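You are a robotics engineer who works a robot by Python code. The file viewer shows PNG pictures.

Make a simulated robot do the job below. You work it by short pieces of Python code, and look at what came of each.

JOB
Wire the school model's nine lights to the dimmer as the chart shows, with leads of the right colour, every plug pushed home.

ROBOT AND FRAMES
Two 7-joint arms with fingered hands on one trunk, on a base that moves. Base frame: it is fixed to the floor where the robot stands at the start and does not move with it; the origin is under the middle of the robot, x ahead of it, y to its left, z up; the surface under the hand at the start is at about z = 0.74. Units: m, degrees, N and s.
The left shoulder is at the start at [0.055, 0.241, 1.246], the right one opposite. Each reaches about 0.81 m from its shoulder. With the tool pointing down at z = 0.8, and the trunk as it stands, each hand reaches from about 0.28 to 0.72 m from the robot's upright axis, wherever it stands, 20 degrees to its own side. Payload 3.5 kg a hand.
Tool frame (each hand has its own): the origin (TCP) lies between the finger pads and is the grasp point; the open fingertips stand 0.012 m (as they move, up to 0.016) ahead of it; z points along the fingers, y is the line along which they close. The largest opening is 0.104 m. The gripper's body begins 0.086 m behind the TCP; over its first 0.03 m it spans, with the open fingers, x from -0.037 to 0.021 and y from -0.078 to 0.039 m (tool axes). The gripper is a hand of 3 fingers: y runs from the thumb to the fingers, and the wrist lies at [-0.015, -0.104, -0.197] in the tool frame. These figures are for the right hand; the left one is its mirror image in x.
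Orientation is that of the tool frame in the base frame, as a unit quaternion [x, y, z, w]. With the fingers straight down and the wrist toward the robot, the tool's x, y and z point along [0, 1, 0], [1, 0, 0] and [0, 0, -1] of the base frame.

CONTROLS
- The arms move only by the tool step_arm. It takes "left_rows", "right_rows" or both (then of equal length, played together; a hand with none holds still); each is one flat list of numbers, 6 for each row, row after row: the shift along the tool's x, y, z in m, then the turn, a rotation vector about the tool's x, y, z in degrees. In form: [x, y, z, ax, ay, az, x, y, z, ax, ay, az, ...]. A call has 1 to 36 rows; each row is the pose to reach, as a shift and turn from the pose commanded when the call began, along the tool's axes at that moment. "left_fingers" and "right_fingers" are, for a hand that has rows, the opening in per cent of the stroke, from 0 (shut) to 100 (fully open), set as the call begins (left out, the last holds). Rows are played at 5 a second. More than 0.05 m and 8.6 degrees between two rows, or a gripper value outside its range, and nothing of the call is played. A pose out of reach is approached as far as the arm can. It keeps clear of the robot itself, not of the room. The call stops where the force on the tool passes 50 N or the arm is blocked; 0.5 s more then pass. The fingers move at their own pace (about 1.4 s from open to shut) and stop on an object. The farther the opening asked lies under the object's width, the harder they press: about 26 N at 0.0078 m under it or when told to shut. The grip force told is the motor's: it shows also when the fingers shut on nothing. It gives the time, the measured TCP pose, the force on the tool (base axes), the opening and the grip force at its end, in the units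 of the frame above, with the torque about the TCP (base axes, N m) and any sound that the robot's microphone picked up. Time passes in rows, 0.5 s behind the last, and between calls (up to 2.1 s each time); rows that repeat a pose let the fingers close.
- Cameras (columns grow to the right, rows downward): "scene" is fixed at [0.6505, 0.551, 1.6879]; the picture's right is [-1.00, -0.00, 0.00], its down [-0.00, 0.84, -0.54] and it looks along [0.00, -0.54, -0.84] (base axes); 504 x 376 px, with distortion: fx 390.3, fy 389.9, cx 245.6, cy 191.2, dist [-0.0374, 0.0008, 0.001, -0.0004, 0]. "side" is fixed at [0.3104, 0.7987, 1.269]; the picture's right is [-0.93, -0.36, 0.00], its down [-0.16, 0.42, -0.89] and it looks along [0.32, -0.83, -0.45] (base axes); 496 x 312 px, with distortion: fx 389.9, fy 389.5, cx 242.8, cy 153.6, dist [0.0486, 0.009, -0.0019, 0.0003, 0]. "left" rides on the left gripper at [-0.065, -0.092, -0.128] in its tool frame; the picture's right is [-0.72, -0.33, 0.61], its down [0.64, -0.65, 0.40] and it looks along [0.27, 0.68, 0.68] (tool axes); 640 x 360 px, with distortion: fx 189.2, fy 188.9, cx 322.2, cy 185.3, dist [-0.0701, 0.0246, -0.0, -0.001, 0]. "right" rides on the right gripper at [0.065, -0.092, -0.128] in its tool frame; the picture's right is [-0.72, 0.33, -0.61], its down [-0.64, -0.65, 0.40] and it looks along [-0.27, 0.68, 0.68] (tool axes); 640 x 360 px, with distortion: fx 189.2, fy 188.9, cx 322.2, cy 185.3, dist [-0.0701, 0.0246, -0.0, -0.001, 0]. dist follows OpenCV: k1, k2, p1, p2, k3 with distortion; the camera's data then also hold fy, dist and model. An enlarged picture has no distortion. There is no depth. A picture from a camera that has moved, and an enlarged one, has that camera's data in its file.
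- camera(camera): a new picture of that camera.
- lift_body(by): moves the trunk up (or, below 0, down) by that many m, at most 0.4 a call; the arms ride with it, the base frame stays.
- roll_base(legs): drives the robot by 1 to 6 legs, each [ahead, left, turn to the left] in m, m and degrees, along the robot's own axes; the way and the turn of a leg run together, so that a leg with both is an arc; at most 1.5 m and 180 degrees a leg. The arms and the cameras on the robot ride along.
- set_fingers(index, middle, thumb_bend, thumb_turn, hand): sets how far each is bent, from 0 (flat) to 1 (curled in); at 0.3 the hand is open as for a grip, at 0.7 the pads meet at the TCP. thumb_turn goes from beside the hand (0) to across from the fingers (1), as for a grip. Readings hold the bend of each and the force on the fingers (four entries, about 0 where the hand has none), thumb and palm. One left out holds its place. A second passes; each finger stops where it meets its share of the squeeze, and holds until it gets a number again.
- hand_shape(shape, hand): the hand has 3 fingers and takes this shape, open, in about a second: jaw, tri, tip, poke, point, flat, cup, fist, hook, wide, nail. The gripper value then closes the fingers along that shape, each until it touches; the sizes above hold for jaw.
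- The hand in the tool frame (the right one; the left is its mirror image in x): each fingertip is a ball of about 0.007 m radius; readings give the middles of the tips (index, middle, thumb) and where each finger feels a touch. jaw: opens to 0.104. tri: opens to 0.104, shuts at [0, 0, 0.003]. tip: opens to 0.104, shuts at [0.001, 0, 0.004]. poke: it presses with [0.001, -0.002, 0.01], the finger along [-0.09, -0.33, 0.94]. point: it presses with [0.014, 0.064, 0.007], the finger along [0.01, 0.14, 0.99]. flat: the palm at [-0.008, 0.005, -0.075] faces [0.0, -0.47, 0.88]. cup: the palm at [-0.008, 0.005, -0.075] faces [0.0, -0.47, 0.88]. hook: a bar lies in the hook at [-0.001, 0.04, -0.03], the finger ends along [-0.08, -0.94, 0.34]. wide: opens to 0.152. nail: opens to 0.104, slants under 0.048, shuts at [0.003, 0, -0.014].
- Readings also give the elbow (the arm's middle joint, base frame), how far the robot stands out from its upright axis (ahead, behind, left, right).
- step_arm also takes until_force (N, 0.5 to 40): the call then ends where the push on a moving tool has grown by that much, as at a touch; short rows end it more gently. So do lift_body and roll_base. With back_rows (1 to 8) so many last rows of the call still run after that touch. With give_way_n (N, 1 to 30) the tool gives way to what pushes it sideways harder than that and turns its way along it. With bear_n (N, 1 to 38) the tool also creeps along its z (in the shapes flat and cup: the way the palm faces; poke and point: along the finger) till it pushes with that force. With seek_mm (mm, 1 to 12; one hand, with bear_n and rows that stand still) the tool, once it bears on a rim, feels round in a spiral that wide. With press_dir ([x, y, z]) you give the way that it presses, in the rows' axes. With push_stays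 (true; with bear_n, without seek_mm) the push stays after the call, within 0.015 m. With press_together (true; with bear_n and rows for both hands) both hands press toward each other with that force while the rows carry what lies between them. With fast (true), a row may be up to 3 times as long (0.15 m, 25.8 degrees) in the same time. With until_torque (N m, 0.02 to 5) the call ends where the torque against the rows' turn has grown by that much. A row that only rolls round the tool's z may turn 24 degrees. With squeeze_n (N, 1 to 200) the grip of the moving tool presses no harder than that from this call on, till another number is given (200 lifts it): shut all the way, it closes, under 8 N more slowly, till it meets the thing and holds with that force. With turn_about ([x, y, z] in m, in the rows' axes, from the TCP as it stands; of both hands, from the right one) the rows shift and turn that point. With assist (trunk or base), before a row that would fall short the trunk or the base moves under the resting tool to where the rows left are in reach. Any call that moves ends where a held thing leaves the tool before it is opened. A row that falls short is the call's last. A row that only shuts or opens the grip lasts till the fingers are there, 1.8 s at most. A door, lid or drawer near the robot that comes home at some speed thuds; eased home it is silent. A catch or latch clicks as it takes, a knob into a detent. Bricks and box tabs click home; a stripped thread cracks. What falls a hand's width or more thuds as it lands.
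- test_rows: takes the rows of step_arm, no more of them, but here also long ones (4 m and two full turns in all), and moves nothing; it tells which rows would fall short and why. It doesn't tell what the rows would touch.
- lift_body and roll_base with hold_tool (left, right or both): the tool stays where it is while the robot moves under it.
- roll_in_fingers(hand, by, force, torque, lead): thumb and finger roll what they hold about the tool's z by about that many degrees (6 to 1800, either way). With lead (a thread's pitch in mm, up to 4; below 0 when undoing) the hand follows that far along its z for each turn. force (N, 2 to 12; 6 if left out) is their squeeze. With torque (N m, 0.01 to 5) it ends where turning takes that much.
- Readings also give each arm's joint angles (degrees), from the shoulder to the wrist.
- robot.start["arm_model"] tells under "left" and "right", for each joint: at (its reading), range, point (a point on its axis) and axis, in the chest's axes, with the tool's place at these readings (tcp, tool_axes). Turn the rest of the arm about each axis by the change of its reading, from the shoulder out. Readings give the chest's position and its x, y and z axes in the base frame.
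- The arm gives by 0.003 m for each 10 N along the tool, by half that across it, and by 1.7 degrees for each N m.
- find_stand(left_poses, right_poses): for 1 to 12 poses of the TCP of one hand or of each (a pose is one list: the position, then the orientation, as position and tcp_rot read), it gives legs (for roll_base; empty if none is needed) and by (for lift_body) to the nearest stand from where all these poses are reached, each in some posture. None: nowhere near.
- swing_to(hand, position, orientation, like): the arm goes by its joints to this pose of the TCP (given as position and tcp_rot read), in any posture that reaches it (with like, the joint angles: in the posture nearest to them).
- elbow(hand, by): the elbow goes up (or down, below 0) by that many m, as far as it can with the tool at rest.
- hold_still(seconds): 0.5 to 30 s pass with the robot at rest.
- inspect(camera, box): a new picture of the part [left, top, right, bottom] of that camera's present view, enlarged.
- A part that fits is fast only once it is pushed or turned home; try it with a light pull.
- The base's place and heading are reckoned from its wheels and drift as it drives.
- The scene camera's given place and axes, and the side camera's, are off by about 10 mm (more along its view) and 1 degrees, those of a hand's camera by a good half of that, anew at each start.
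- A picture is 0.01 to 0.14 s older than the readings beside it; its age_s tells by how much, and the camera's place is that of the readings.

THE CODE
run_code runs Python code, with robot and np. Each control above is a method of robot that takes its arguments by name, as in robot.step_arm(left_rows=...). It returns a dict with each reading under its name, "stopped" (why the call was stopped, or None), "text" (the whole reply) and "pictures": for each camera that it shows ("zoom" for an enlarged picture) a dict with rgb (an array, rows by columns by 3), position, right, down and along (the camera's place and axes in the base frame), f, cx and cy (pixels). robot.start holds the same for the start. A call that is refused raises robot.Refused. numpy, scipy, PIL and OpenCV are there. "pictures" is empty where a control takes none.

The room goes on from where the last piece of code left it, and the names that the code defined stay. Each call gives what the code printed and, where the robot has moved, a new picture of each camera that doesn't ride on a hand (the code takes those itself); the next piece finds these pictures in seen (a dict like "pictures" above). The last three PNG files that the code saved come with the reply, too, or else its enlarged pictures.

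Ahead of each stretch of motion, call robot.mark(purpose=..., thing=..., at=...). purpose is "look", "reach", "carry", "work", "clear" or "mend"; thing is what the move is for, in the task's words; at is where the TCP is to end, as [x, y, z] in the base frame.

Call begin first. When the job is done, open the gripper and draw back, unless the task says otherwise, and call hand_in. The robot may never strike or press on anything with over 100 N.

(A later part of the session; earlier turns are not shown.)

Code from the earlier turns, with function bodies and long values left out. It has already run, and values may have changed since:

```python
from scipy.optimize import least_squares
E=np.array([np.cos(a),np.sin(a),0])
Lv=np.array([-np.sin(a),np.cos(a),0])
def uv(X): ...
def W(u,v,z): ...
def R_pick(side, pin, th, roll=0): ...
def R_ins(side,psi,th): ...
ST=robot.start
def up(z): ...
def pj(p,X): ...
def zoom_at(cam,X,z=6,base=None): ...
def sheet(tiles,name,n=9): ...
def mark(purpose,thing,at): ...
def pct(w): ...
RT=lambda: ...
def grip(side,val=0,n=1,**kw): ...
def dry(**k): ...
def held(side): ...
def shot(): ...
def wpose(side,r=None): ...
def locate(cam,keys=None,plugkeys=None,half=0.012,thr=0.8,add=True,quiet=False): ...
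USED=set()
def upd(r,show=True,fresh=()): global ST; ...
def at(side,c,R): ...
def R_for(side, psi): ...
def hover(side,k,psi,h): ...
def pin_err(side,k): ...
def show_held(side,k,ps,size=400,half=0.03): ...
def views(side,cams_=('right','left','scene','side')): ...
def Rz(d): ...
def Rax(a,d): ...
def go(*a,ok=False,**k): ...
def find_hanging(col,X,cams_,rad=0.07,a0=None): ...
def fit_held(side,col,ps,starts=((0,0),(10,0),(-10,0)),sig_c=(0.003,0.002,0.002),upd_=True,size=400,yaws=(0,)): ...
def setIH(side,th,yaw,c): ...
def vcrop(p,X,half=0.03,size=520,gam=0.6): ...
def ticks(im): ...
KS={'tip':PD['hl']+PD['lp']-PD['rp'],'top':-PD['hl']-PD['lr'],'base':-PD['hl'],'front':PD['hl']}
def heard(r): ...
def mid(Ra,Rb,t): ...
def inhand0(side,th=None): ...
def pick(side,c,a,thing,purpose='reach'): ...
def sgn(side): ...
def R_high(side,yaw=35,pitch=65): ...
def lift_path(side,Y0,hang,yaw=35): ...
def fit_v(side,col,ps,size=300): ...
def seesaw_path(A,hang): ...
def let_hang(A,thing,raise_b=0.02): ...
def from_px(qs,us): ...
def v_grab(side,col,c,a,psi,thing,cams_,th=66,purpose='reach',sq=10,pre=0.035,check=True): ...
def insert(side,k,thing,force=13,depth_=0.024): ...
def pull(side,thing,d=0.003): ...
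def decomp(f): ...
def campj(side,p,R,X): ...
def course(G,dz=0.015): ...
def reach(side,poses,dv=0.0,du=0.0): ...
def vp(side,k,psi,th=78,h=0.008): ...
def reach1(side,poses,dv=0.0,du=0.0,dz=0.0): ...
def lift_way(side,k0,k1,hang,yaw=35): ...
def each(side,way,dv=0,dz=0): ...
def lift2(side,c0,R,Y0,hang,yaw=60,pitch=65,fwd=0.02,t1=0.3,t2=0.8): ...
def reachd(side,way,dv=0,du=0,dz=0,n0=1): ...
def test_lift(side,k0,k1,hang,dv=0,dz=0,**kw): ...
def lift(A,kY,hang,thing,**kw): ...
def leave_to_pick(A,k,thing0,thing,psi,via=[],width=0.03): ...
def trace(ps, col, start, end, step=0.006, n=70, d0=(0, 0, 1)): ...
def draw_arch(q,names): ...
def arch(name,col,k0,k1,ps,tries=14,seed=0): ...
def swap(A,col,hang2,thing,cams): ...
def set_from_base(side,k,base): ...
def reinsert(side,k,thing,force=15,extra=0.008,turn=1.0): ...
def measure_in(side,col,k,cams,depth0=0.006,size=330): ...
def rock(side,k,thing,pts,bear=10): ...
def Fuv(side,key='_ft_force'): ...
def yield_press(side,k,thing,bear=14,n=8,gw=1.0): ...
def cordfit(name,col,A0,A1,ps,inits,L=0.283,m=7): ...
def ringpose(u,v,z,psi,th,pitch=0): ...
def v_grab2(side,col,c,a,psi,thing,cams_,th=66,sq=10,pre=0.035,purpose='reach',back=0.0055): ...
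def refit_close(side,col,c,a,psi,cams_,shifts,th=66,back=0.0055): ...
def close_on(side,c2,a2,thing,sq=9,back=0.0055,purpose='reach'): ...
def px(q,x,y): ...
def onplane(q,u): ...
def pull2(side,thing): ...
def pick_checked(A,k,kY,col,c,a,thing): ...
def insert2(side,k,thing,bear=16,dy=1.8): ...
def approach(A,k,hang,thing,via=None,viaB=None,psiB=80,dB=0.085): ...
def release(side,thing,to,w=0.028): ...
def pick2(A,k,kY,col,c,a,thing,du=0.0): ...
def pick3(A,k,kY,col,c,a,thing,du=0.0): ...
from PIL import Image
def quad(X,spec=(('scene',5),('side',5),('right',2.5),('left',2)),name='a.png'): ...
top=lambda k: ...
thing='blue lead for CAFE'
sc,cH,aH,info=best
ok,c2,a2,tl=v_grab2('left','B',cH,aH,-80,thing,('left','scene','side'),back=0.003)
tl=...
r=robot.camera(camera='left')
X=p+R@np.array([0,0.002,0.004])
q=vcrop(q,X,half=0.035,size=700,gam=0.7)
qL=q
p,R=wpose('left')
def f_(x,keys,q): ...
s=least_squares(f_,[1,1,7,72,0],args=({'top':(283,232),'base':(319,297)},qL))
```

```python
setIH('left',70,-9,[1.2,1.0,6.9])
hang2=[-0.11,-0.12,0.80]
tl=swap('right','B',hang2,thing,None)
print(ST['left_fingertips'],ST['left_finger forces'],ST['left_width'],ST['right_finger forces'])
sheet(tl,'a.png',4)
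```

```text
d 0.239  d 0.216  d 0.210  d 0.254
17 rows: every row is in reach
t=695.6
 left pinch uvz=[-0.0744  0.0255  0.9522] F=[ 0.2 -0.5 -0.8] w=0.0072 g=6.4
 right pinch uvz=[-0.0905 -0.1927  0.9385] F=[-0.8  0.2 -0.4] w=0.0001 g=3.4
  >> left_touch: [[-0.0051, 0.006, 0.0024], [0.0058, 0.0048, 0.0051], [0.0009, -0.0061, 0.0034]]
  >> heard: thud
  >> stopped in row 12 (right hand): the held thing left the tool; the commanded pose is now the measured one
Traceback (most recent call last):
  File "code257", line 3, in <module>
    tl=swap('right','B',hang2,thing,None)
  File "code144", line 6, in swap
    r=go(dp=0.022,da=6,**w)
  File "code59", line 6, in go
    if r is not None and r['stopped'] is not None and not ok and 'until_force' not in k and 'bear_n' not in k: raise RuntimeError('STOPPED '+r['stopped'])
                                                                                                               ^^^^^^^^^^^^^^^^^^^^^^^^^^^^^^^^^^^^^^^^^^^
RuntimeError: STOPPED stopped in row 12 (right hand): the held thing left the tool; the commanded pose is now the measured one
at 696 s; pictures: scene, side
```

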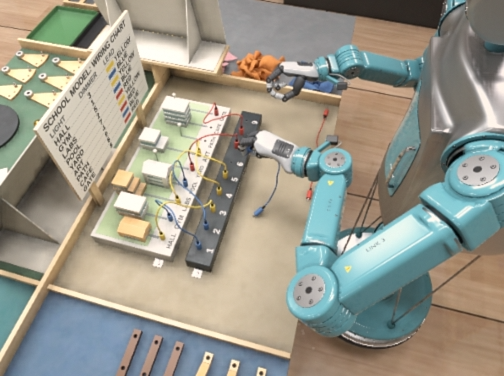

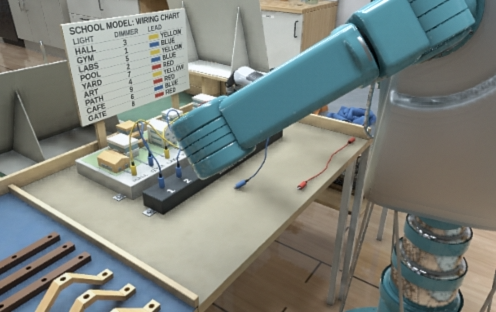

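```python
locate('left',quiet=True); locate('right',quiet=True)
print(ST['left_fingertips'],ST['left_finger forces'],ST['left_width'])
p,R=wpose('left'); X=p+R@np.array([0,0.002,0.004])
qs=[vcrop(zoom_at(cm,[X],6),X,half=0.035,size=500,gam=0.7) for cm in ('left','right','scene')]
Image.fromarray(np.hstack([ticks(q['rgb']) for q in qs])).save('a.png')
zs=quad(W(-0.12,0.03,0.8),spec=(('scene',4),('side',4)),name='b.png')
```

```text
[[-0.0077, 0.0094, 0.0029], [0.0092, 0.0092, 0.0046], [0.0002, -0.0115, 0.0022]] [2.6, 4.5, 0.1, 0.0, 6.6, 0.0] 0.0072
at 698 s; pictures: a.png, b.png
```

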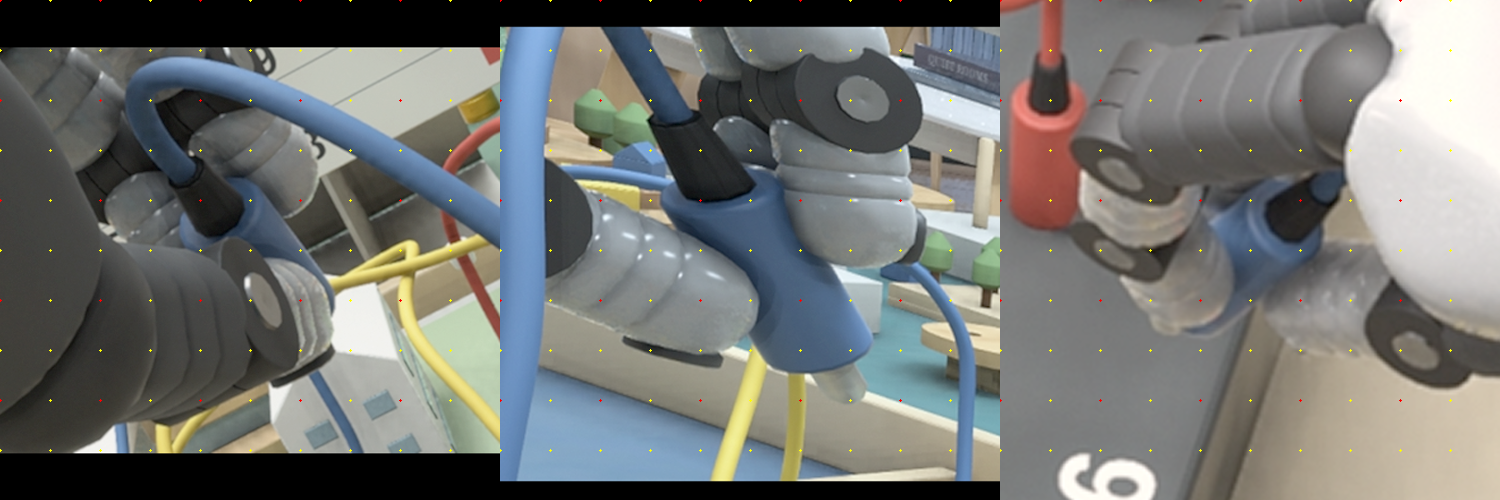

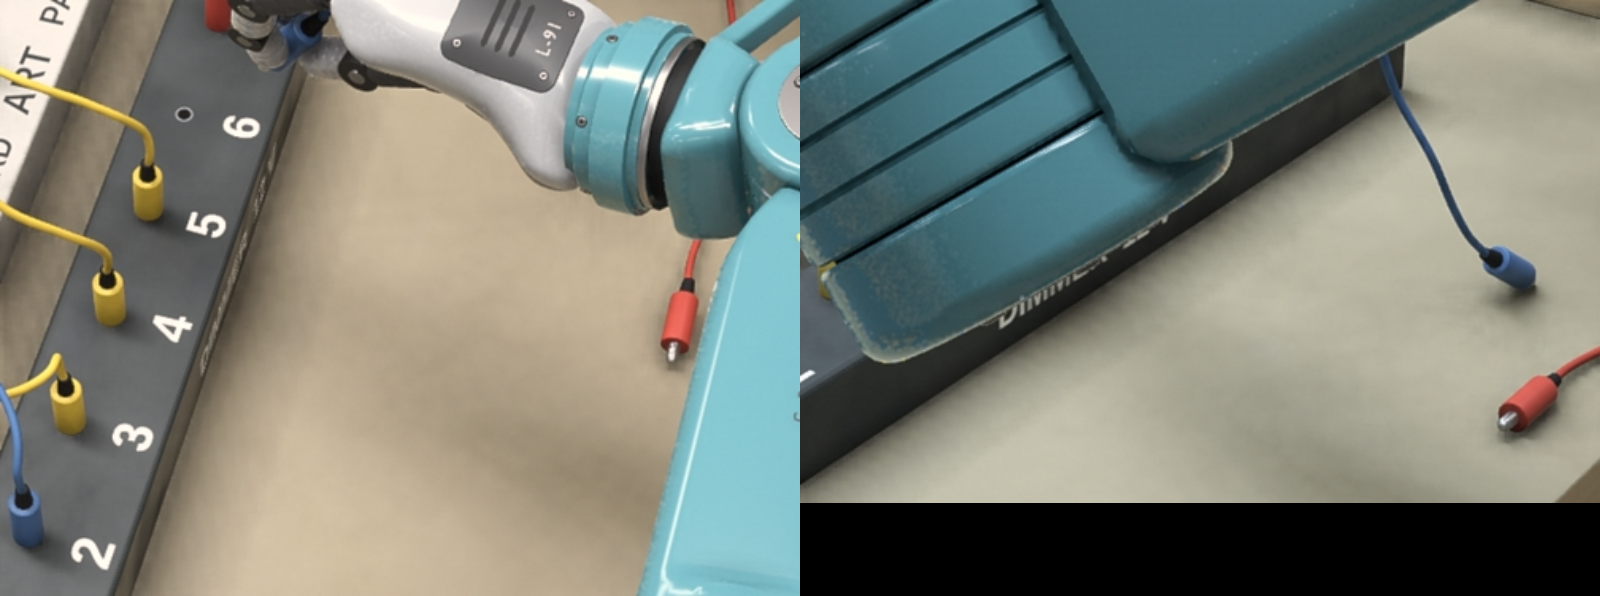

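```python
ps=[zoom_at(cm,[X],6) for cm in ('left','right','scene')]
tl=fit_held('left','B',ps,starts=((0,0),(6,0),(-6,0)),yaws=(0,6),sig_c=(0.002,0.002,0.002),size=330)
s=sgn('right'); RbH=Rz(s*15)@Rax(Lv,-62)@R_pick('left',-s*Lv,0)
eb=W(hang2[0]+0.055,hang2[1]-s*0.05,hang2[2]+0.28)
cb=held('left')[0]; Rb=wpose('left')[1]
wl=[at('left',cb*0.5+eb*0.5+up(0.015),mid(Rb,RbH,0.6)),at('left',eb,RbH)]
wr=[(W(-0.10,-0.215,0.885),mid(wpose('right')[1],R_ins('right',80,66),0.6)),(W(-0.105,-0.215,0.83),R_ins('right',80,66))]
print(dry(left=wl,right=wr,dp=0.015,da=6))
sheet(tl,'a.png',3)
```

```text
left in hand c [1.2 2.1 7.8] theta,yaw [74.8 -4.6] pinch from front 17.2 [34, 62, 35] 0.69 [0.18 0.11 0.13 0.74 0.86] | tilt u,v [33.7 -1.5]
11 rows: every row is in reach
at 698 s; pictures: scene, side, a.png
```

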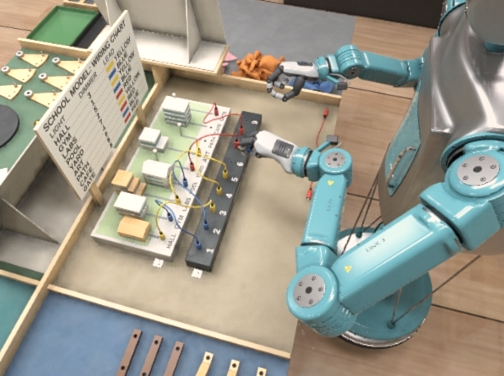

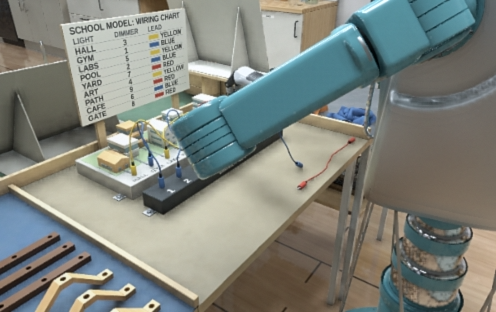

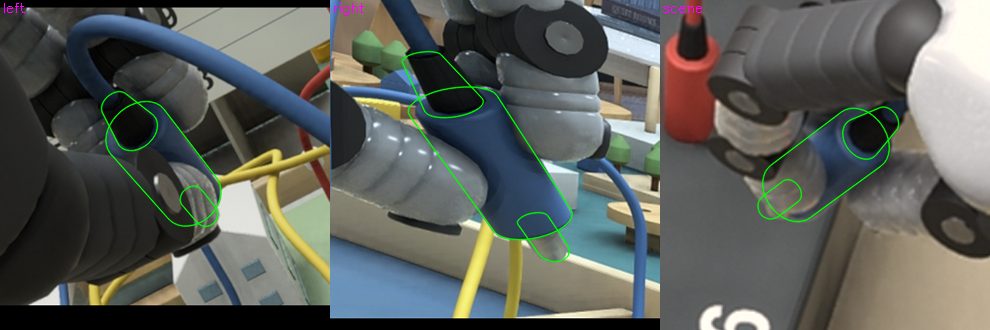

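```python
mark('mend',thing,wl[-1][0])
go(left=wl,right=wr,dp=0.015,da=6,rf=pct(0.03))
upd(robot.hand_shape(shape='tri',hand='right'))
locate('right')
print(ST['left_fingertips'],ST['left_finger forces'],ST['left_width'])
cH,aH,tl=find_hanging('B',W(hang2[0]+0.01,hang2[1],hang2[2]),('right','scene','side'),rad=0.05)
sheet(tl,'a.png',3)
```

```text
t=700.9
 left pinch uvz=[-0.0602 -0.07    1.0801] F=[-0.2 -0.1  0.1] w=0.0060 g=10.4
 right pinch uvz=[-0.1066 -0.2177  0.8442] F=[-0.1 -0.2  0.5] w=0.0298 g=0.0
  >> left_touch: [[-0.0052, 0.0061, 0.0021], [0.0044, 0.0055, 0.0074], [0.0005, -0.0052, 0.0031]]
t=702.2
 left pinch uvz=[-0.0602 -0.07    1.0801] F=[ 0.1  0.8 -0.4] w=0.0060 g=9.7
 right pinch uvz=[-0.1048 -0.2134  0.8266] F=[ 0.5 -0.3  0. ] w=0.0999 g=0.1
  >> left_touch: [[-0.0051, 0.0064, 0.0021], [0.0048, 0.0046, 0.0074], [0.0009, -0.0049, 0.0025]]
right located by D6 M8 M7 | res 0.23 tcp shift [1.7 0.1 1.3] turn [-0.06 -0.12  0.05]
[[-0.008, 0.0092, 0.0026], [0.009, 0.0084, 0.0045], [0.0011, -0.0113, 0.0031]] [4.1, 5.7, 0.0, 0.0, 8.5, 0.1] 0.006
plug at [-0.1108 -0.0874  0.8156] axis [ 0.09 -0.13 -0.99] [93, 55, 96] 0.70 [0.06 0.08 0.12 0.35 0.61]
at 711 s; pictures: scene, side, a.png
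```

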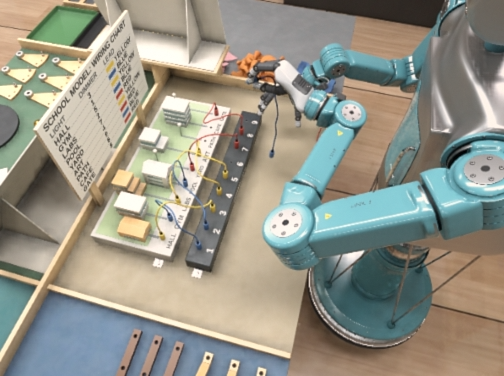

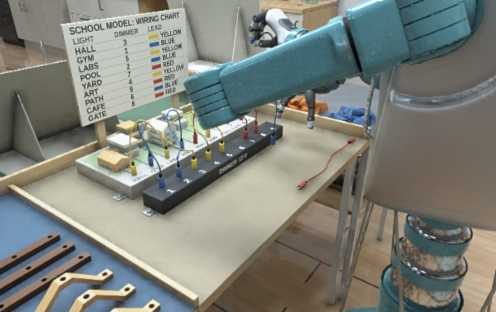

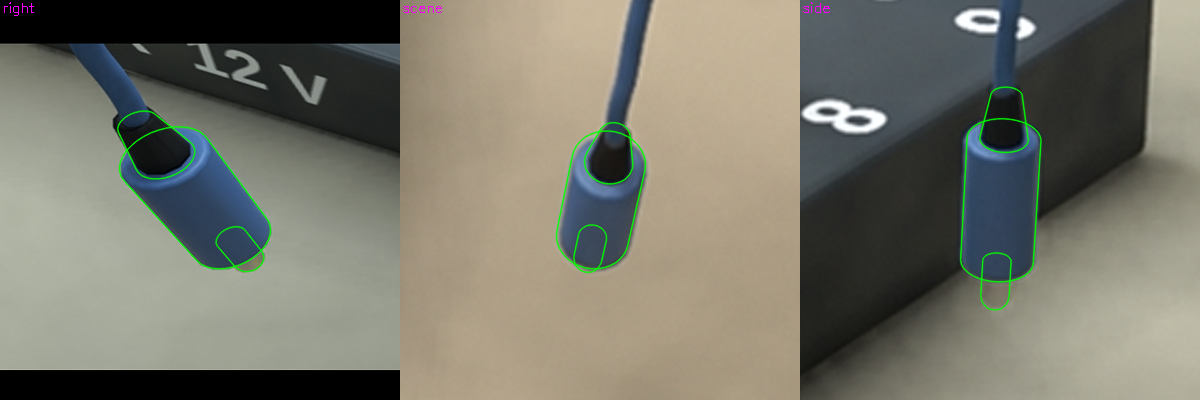

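```python
ok,c2,a2,tl=v_grab2('right','B',cH,aH,80,thing,('right','scene','side'),back=0.0025)
print(ok)
if ok:
    ps=[zoom_at(cm,[held('right')[0]],6) for cm in ('right','scene','side')]
    tl+=fit_v('right','B',ps)
sheet(tl,'a.png',3)
```

```text
in tool [-0.9  0.8  7.8] [63.7  0.9] [67, 56, 93] 0.73 off [1.1 1.5 0.8]
[[0.0087, 0.0073, 0.0032], [-0.0094, 0.0106, 0.0037], [0.0, -0.0095, 0.0029]] [5.8, 6.8, 0.0, 0.0, 9.5, 0.0] 0.0036
True
right in hand [0.3 2.4 4.6] [72.1 -1.5] [5, 41, 43] 0.64 [0.29 0.16 0.18 0.88 0.92]
at 720 s; pictures: scene, side, a.png
```

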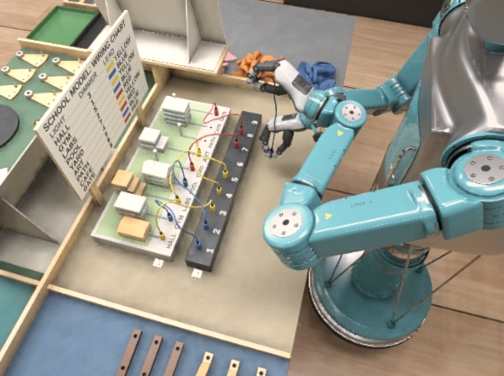

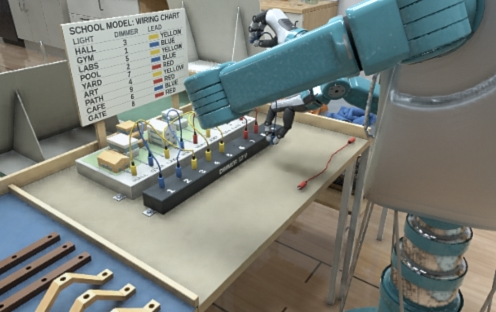

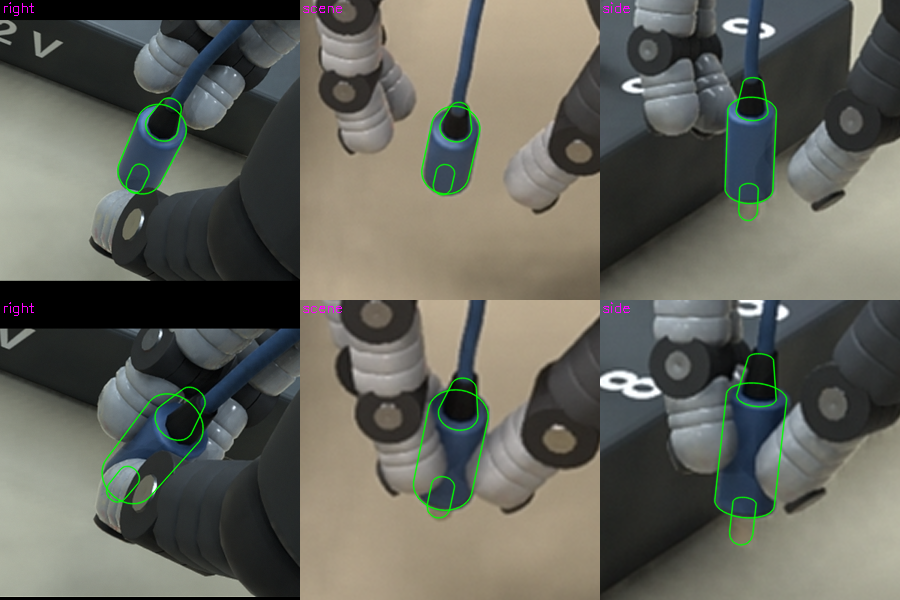

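```python
setIH('right',76,-3,[0.3,2.4,4.8])
Rr=R_for('right',92); Rl=R_ins('left',-90,68); Rr0=wpose('right')[1]; Rl0=wpose('left')[1]
RP=[(-0.08,-0.16,0.87),(0.02,-0.19,0.925),(0.105,-0.176,0.915),(0.128,-0.170,0.885)]
LP=[(-0.07,-0.02,1.03),(-0.07,0.0,0.99),(-0.055,-0.04,0.95),(-0.045,-0.06,0.925)]
print([round(float(np.linalg.norm(np.subtract(a,b))),3) for a,b in zip(RP,LP)])
wr=[at('right',W(*x),mid(Rr0,Rr,t)) for x,t in zip(RP,(0.3,0.7,1,1))]
wl=[at('left',W(*x),mid(Rl0,Rl,t)) for x,t in zip(LP,(0.35,0.7,0.92,1))]
t=dry(left=wl,right=wr,dp=0.022,da=6); print(t)
if 'every row' in t:
    thing='blue lead to CAFE socket'
    mark('carry',thing,hover('right','M8',92,0.009)[0])
    go(left=wl,right=wr,dp=0.022,da=6)
    locate('right'); locate('left')
    P=views('right')
    tl=fit_held('right','B',[P['right'],P['left'],P['scene'],P['side']],starts=((0,0),(5,0),(-5,0)),yaws=(0,-5),sig_c=(0.002,0.0015,0.0015))
    sheet(tl,'a.png',4)
    zs=quad(W(0.07,-0.14,0.86),spec=(('scene',4),('side',4),('right',1.5),('left',1.5)),name='b.png')
```

```text
[0.213, 0.22, 0.213, 0.209]
16 rows: every row is in reach
t=727.1
 left pinch uvz=[-0.0472 -0.0585  0.9297] F=[ 0.1 -0.9 -0.5] w=0.0055 g=10.3
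 right pinch uvz=[ 0.1251 -0.1698  0.8861] F=[-0.4 -0.2  1.2] w=0.0017 g=9.6
  >> left_touch: [[-0.0059, 0.0062, 0.0038], [0.005, 0.0051, 0.004], [-0.0002, -0.0056, 0.003]]
  >> right_touch: [[0.0053, 0.0056, 0.0027], [-0.006, 0.007, 0.0038], [-0.0001, -0.0041, 0.0037]]
right located by D6 M8 | res 0.15 tcp shift [ 1.1  0.9 -0.1] turn [ 0.01 -0.04  0.07]
left located by D9 M7 M8 | res 0.09 tcp shift [ 0.3 -0.7  0.7] turn [-0.03 -0.03 -0.03]
right in hand c [-2.2  2.4  5.5] theta,yaw [80.4 -3.5] pinch from front 15.1 [24, 41, 43, 1] 0.78 [0.28 0.22 0.13 1.14 0.86] | tilt u,v [-0.6  4.3]
at 727 s; pictures: scene, side, a.png, b.png
```

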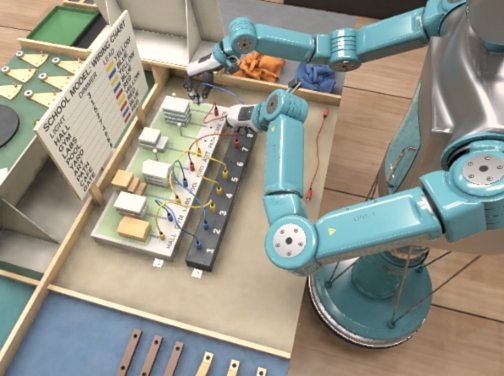

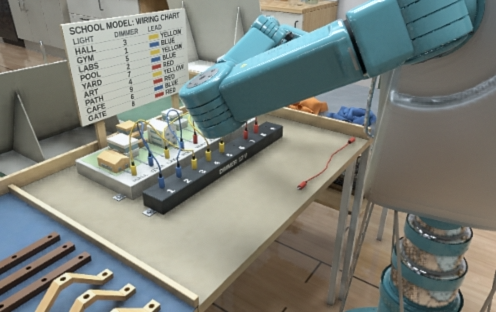

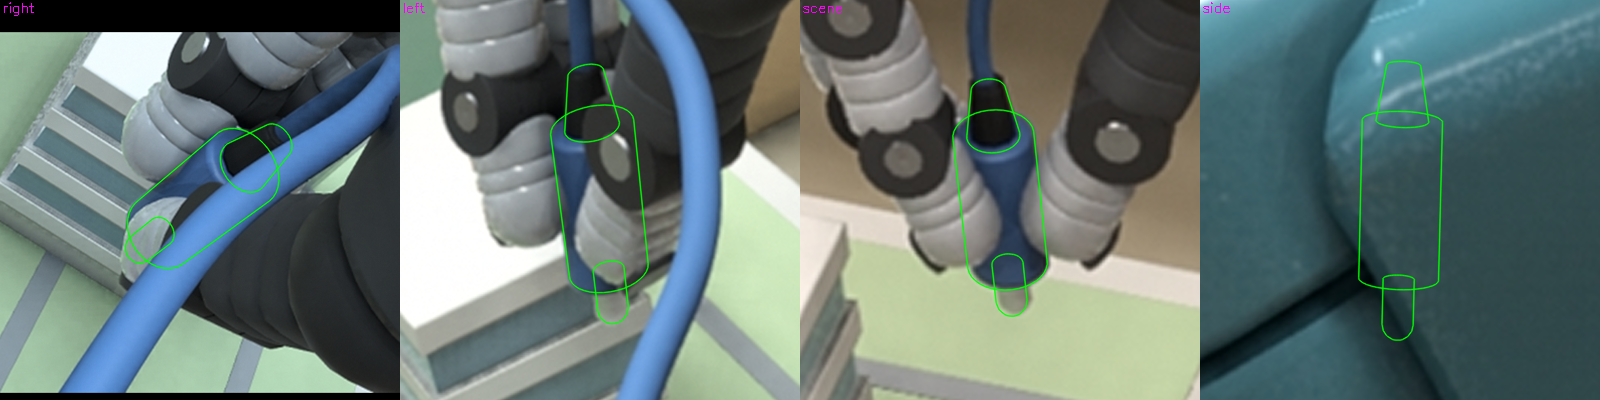

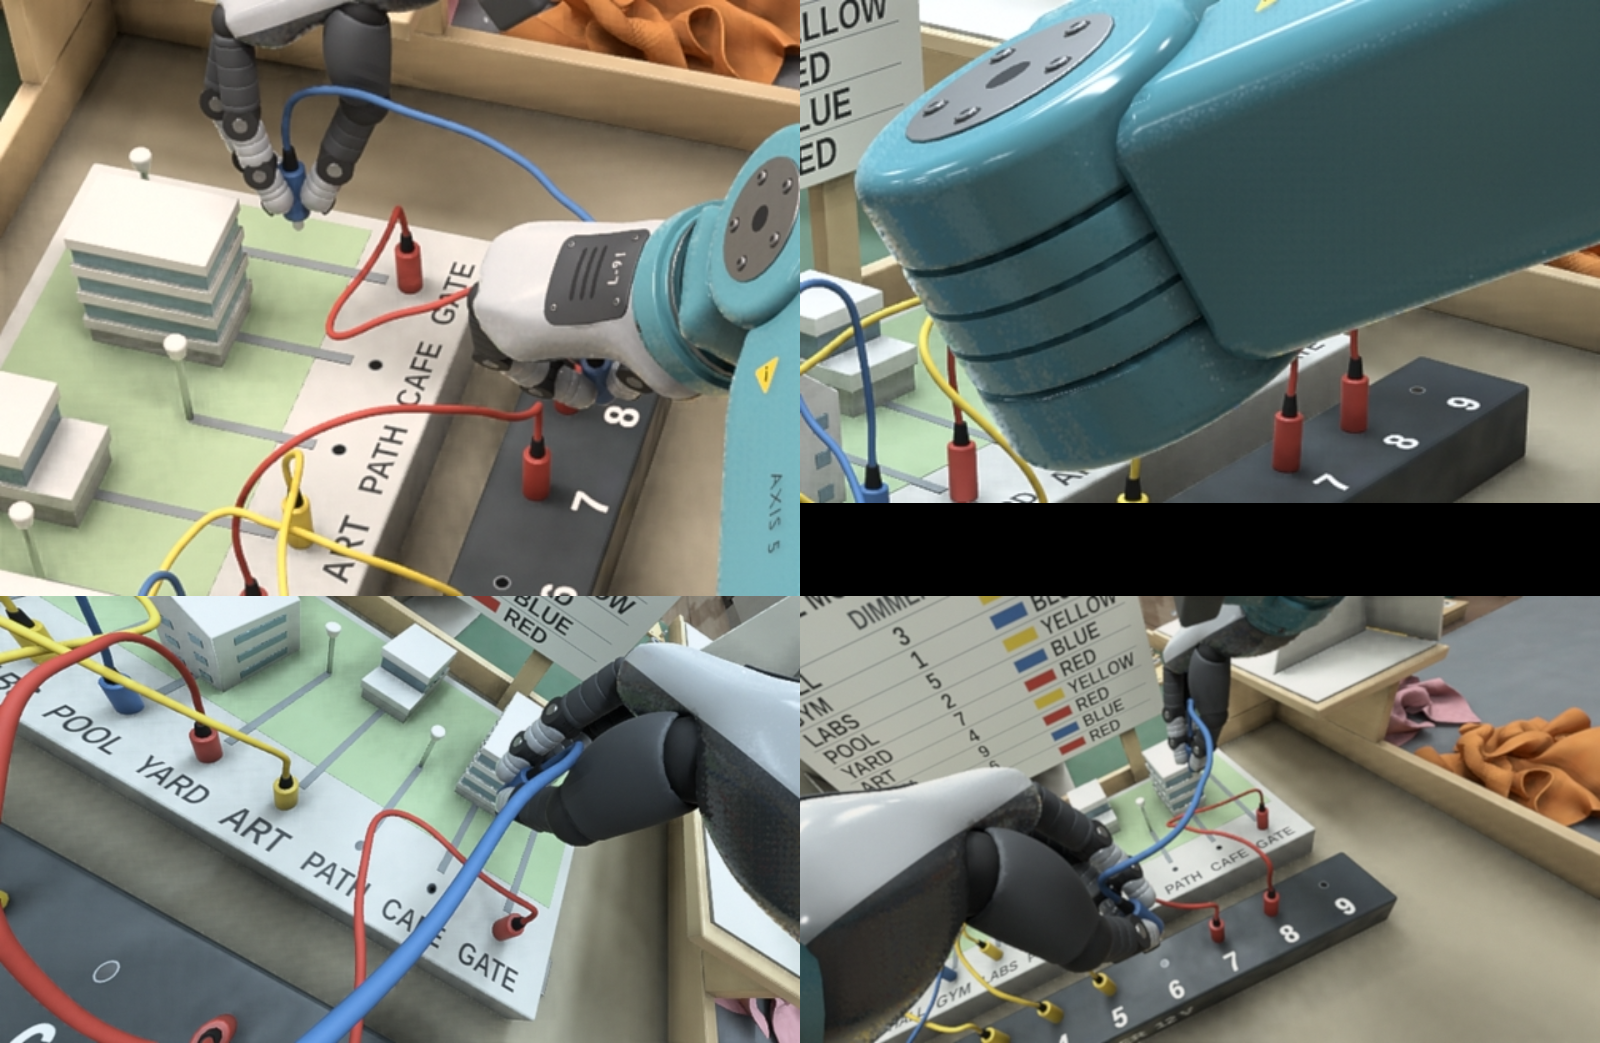

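```python
hv=hover('right','M8',92,0.009)
wr=[at('right',W(*x),hv[1]) for x in [(0.130,-0.169,0.85),(0.125,-0.168,0.829),(0.110,-0.168,0.817)]]+[hv]
t=dry(right=wr,dp=0.01,da=5); print(t)
r=go(right=wr,dp=0.008,da=5,until_force=2.5); print(heard(r))
locate('right'); locate('left')
P=views('right')
tl=fit_held('right','B',[P['right'],P['left'],P['scene']],starts=((0,0),(5,0),(-5,0)),yaws=(0,-5),sig_c=(0.002,0.001,0.001))
pin_err('right','M8')
sheet(show_held('right','M8',[P[c] for c in ('right','left','scene','side')]),'a.png',4)
zs=quad(W(0.07,-0.17,0.83),spec=(('scene',5),('left',2.5)),name='b.png')
```

```text
9 rows: every row is in reach
t=731.2
 left pinch uvz=[-0.0469 -0.0592  0.9304] F=[ 0.1 -0.2 -0.8] w=0.0053 g=10.1
 right pinch uvz=[ 0.093  -0.1669  0.8136] F=[-0.5  0.1 -0.1] w=0.0010 g=10.1
  >> left_touch: [[-0.0058, 0.006, 0.0036], [0.0048, 0.0047, 0.0045], [-0.0004, -0.0052, 0.0031]]
  >> right_touch: [[0.0051, 0.0055, 0.0038], [-0.0054, 0.0062, 0.0055], [-0.0012, -0.0033, 0.0038]]
[]
right located by M7 | res 0.03 tcp shift [ 0.6 -0.3  0.4] turn [-0.01 -0.02 -0.  ]
left located by D9 | res 0.02 tcp shift [0.2 0.2 0. ] turn [ 0.01 -0.01  0.01]
right in hand c [-2.8  3.3  7.1] theta,yaw [80.9 -4.7] pinch from front 16.6 [29, 30, 40] 0.77 [0.34 0.23 0.17 1.18 0.87] | tilt u,v [-1.1  0.4]
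right M8 pin tip - socket (u,v,z) mm [-0.1 -1.3  7.9] tilt [-1.1  0.4]
at 731 s; pictures: scene, side, a.png, b.png
```

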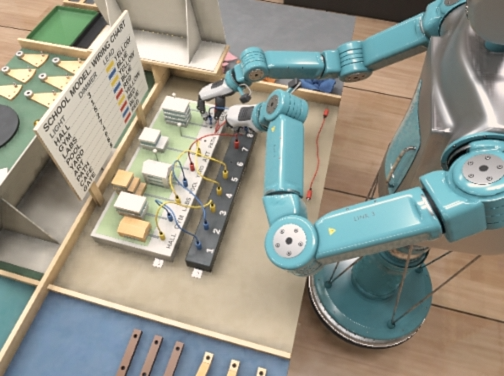

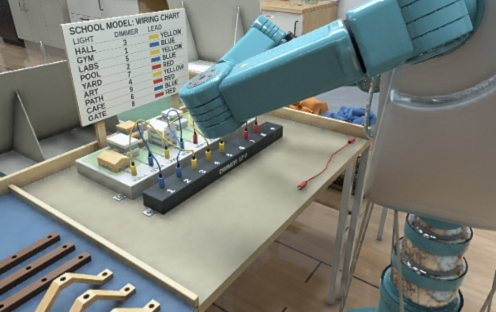

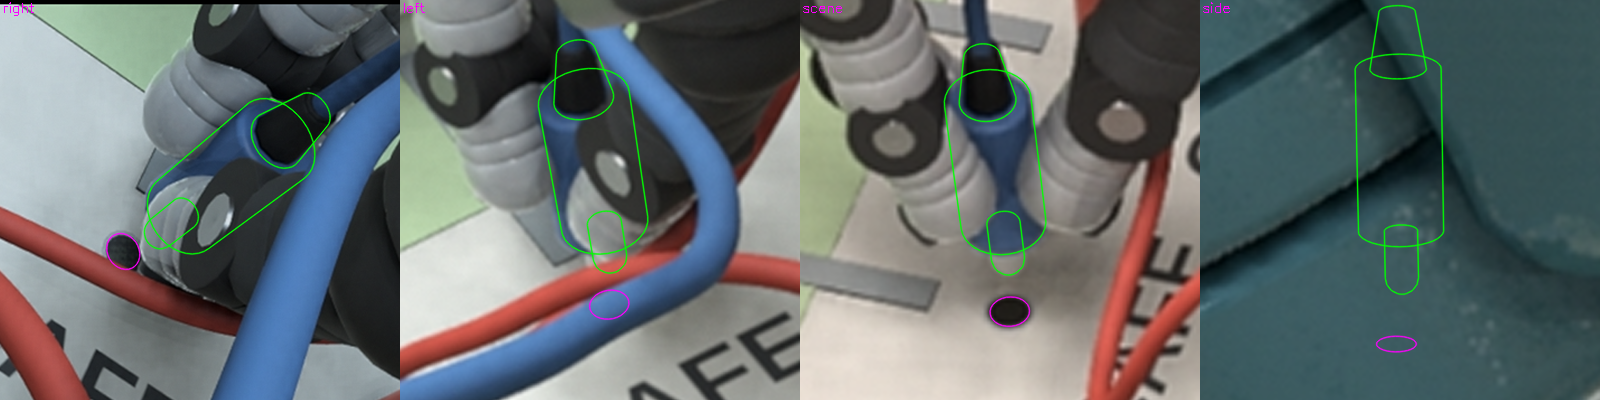

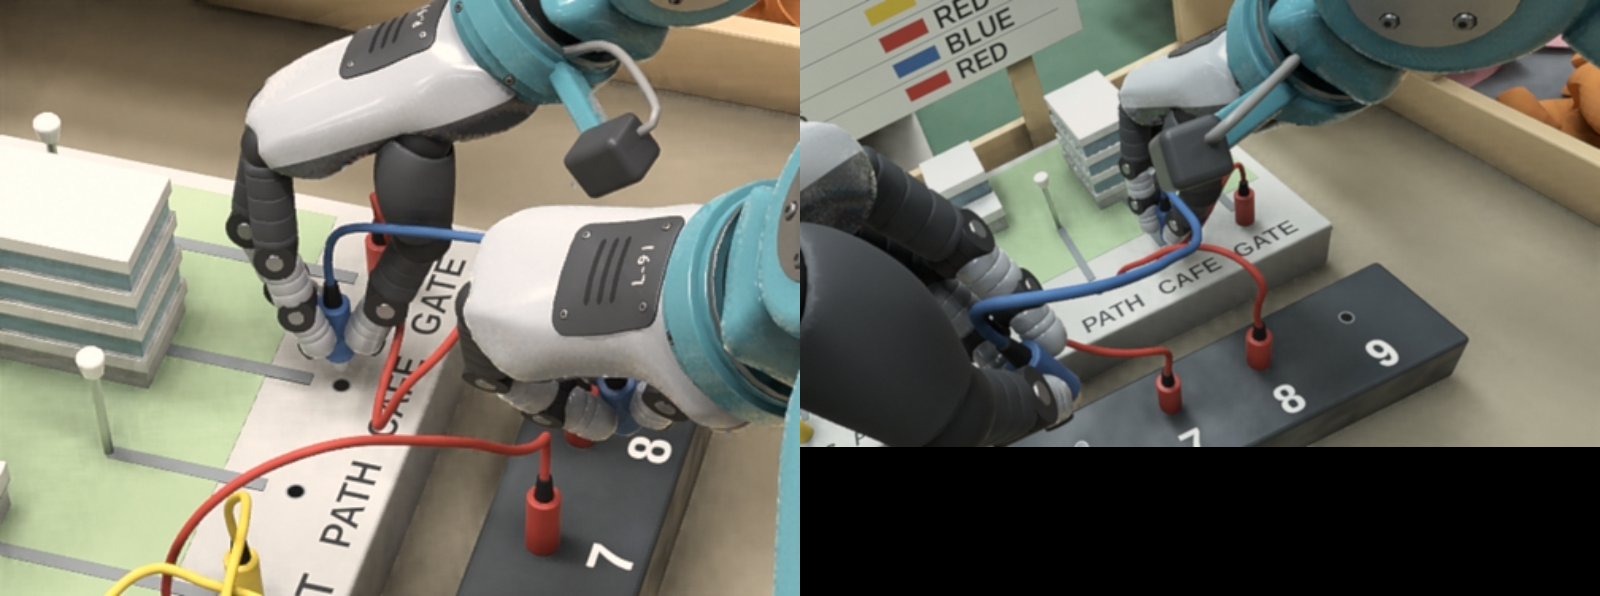

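```python
thing='blue lead into CAFE socket'
ok=insert2('right','M8',thing)
print(ok)
c,a,tl=measure_in('right','B','M8',('right','scene','left'),0.010 if ok else 0.006)
sheet(tl,'a.png',3)
```

```text
M8 depth by reading 5.9 mm F [ 0.3 -1.1  1. ] [5.6, 9.2, 0.0, 0.0, 9.8, 0.0] [] stopped in row 7 (right hand): the force on the tool changed
M8 sank 6.3 F [ 1.1 -2.9 12.5] [5.4, 11.8, 0.0, 0.0, 11.2, 0.0] ['heard: snap'] None
pull [ 3.4 -1.7 -0.3] []
pull [ 4.5 -1.7 -3.4] []
True
M8 centre [ 0.2 -0.5 11.2] axis [ 0.08  -0.054 -0.995] [26, 39, 25] 0.80 [0.25 0.17 0.32 0.99 0.76]
right M8 pin tip - socket (u,v,z) mm [  0.3  -0.1 -11.7] tilt [ 1.9 -0.3]
[-3.   3.6  7.5] [80.8 -2.9]
tips [array([ 2.6, 11.3, 17.3]), array([ 7. , -5.8, 13.1]), array([-14. ,   1.9,  15.1])]
at 736 s; pictures: scene, side, a.png
```

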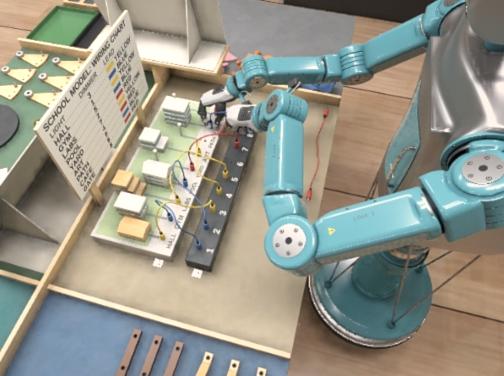

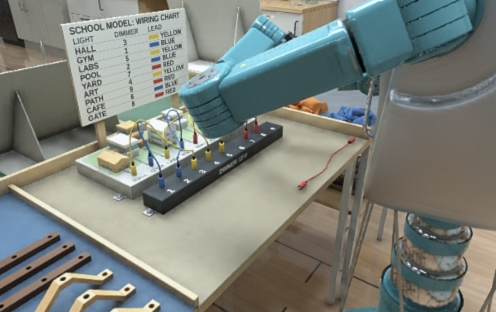

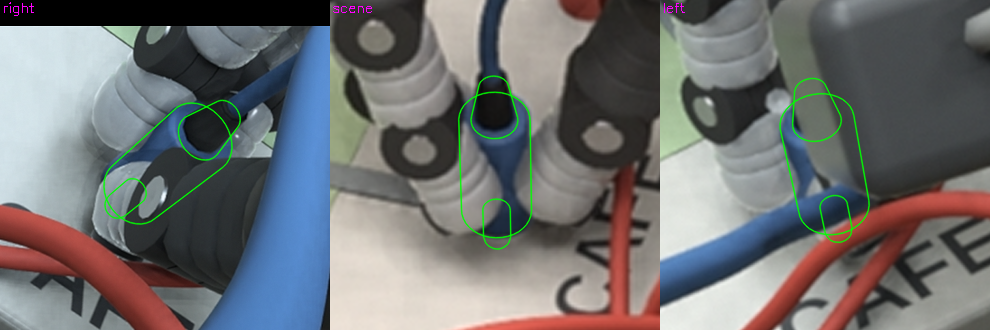

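```python
USED.add('M8')
p,R=wpose('right'); out=p+up(0.10)-0.06*Lv
mark('clear','blue lead in CAFE socket',out)
grip('right',pct(0.026),n=2)
r=go(right=[(p+up(0.025)-0.005*Lv+0.002*E,R),(p+up(0.065)-0.022*Lv+0.002*E,R),(out,R)],dp=0.012,until_force=2.5)
print(r['stopped'],heard(r))
zs=quad(W(0.05,-0.15,0.85),spec=(('scene',4),('left',2),('right',1.2),('side',4)),name='a.png')
```

```text
t=738.5
 left pinch uvz=[-0.0467 -0.059   0.9304] F=[ 0.2 -0.2 -0.2] w=0.0053 g=10.3
 right pinch uvz=[ 0.0924 -0.1656  0.7947] F=[ 0.5 -0.6 -0.3] w=0.0279 g=0.0
  >> left_touch: [[-0.0056, 0.0052, 0.0034], [0.0053, 0.0051, 0.0036], [0.0003, -0.004, 0.0032]]
t=743.8
 left pinch uvz=[-0.0467 -0.059   0.9304] F=[0.5 0.9 0.1] w=0.0053 g=9.9
 right pinch uvz=[ 0.0919 -0.2259  0.8952] F=[-0.2  0.6 -0.2] w=0.0279 g=0.0
  >> left_touch: [[-0.0059, 0.005, 0.0031], [0.0047, 0.0048, 0.0029], [-0.0001, -0.0045, 0.0027]]
None []
at 744 s; pictures: scene, side, a.png
```

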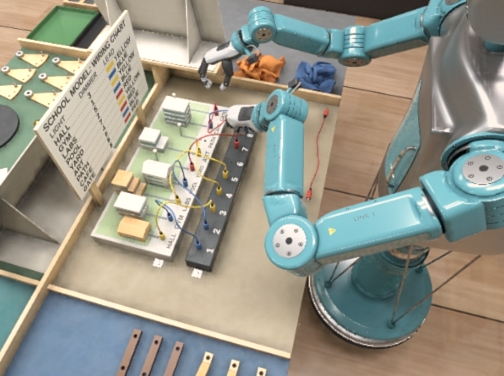

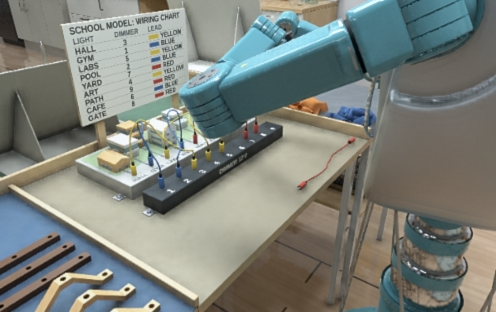

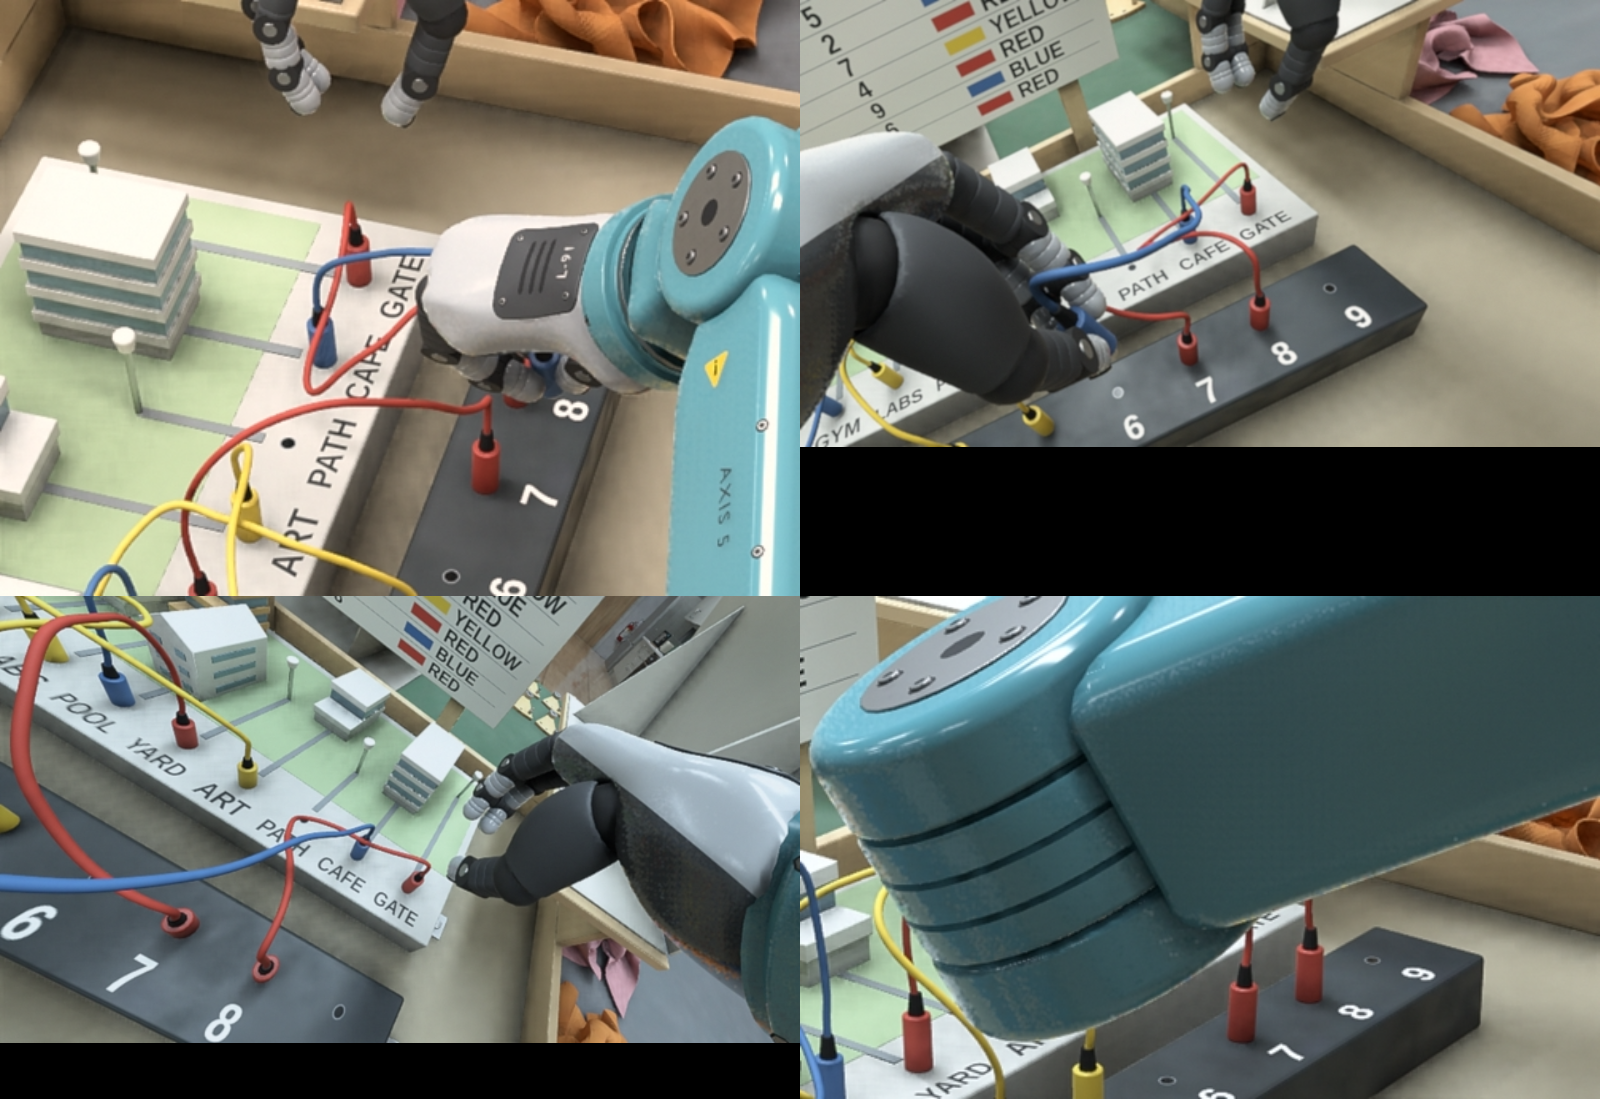

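```python
setIH('left',78,-6,[0.8,2.6,7.2])
hv=hover('left','D6',-88,0.009); Rl0=wpose('left')[1]
wl=[at('left',W(-0.045,-0.056,0.87),mid(Rl0,hv[1],0.7)),at('left',W(-0.032,-0.056,0.828),hv[1]),at('left',W(-0.014,-0.056,0.815),hv[1]),hv]
Rr0=wpose('right')[1]; Rv=R_ins('right',80,66)
wr=[(W(0.04,-0.275,0.895),mid(Rr0,Rv,0.3)),(W(-0.02,-0.29,0.885),mid(Rr0,Rv,0.6)),(W(-0.06,-0.285,0.87),mid(Rr0,Rv,0.85)),(W(-0.09,-0.27,0.86),Rv)]
t=dry(left=wl,right=wr,dp=0.016,da=6); print(t)
if 'every row' in t:
    thing='blue lead to dimmer socket 6'
    mark('carry',thing,hv[0])
    go(left=wl,right=wr,dp=0.016,da=6)
    locate('left'); locate('right')
    P=views('left')
    tl=fit_held('left','B',[P['left'],P['right'],P['scene'],P['side']],starts=((0,0),(5,0),(-5,0)),yaws=(0,-5,4),sig_c=(0.002,0.0015,0.0015))
    pin_err('left','D6')
    sheet(show_held('left','D6',[P[c] for c in ('left','right','scene','side')]),'a.png',4)
    zs=quad(W(0.03,-0.08,0.85),spec=(('scene',4),('right',1.8)),name='b.png')
```

```text
14 rows: every row is in reach
t=747.1
 left pinch uvz=[-0.0027 -0.056   0.8148] F=[ 0.1 -0.6  0. ] w=0.0046 g=9.9
 right pinch uvz=[-0.0905 -0.2686  0.858 ] F=[-0.9  0.6 -0.3] w=0.0279 g=0.1
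  >> left_touch: [[-0.0057, 0.0053, 0.003], [0.0045, 0.0051, 0.005], [0.0006, -0.0047, 0.0032]]
left located by D9 M7 | res 0.11 tcp shift [ 0.4 -0.5  0.6] turn [-0.   -0.04 -0.04]
right located by D6 M7 | res 0.35 tcp shift [1.  1.3 0. ] turn [-0.   -0.06  0.08]
left in hand c [-0.3  2.8  8.3] theta,yaw [82.4 -3.5] pinch from front 17.5 [45, 67, 40, 0] 0.75 [0.19 0.13 0.1  0.66 0.63] | tilt u,v [ 2.7 -4.5]
left D6 pin tip - socket (u,v,z) mm [ 2.1 -3.5  8.8] tilt [ 2.7 -4.5]
at 747 s; pictures: scene, side, a.png, b.png
```

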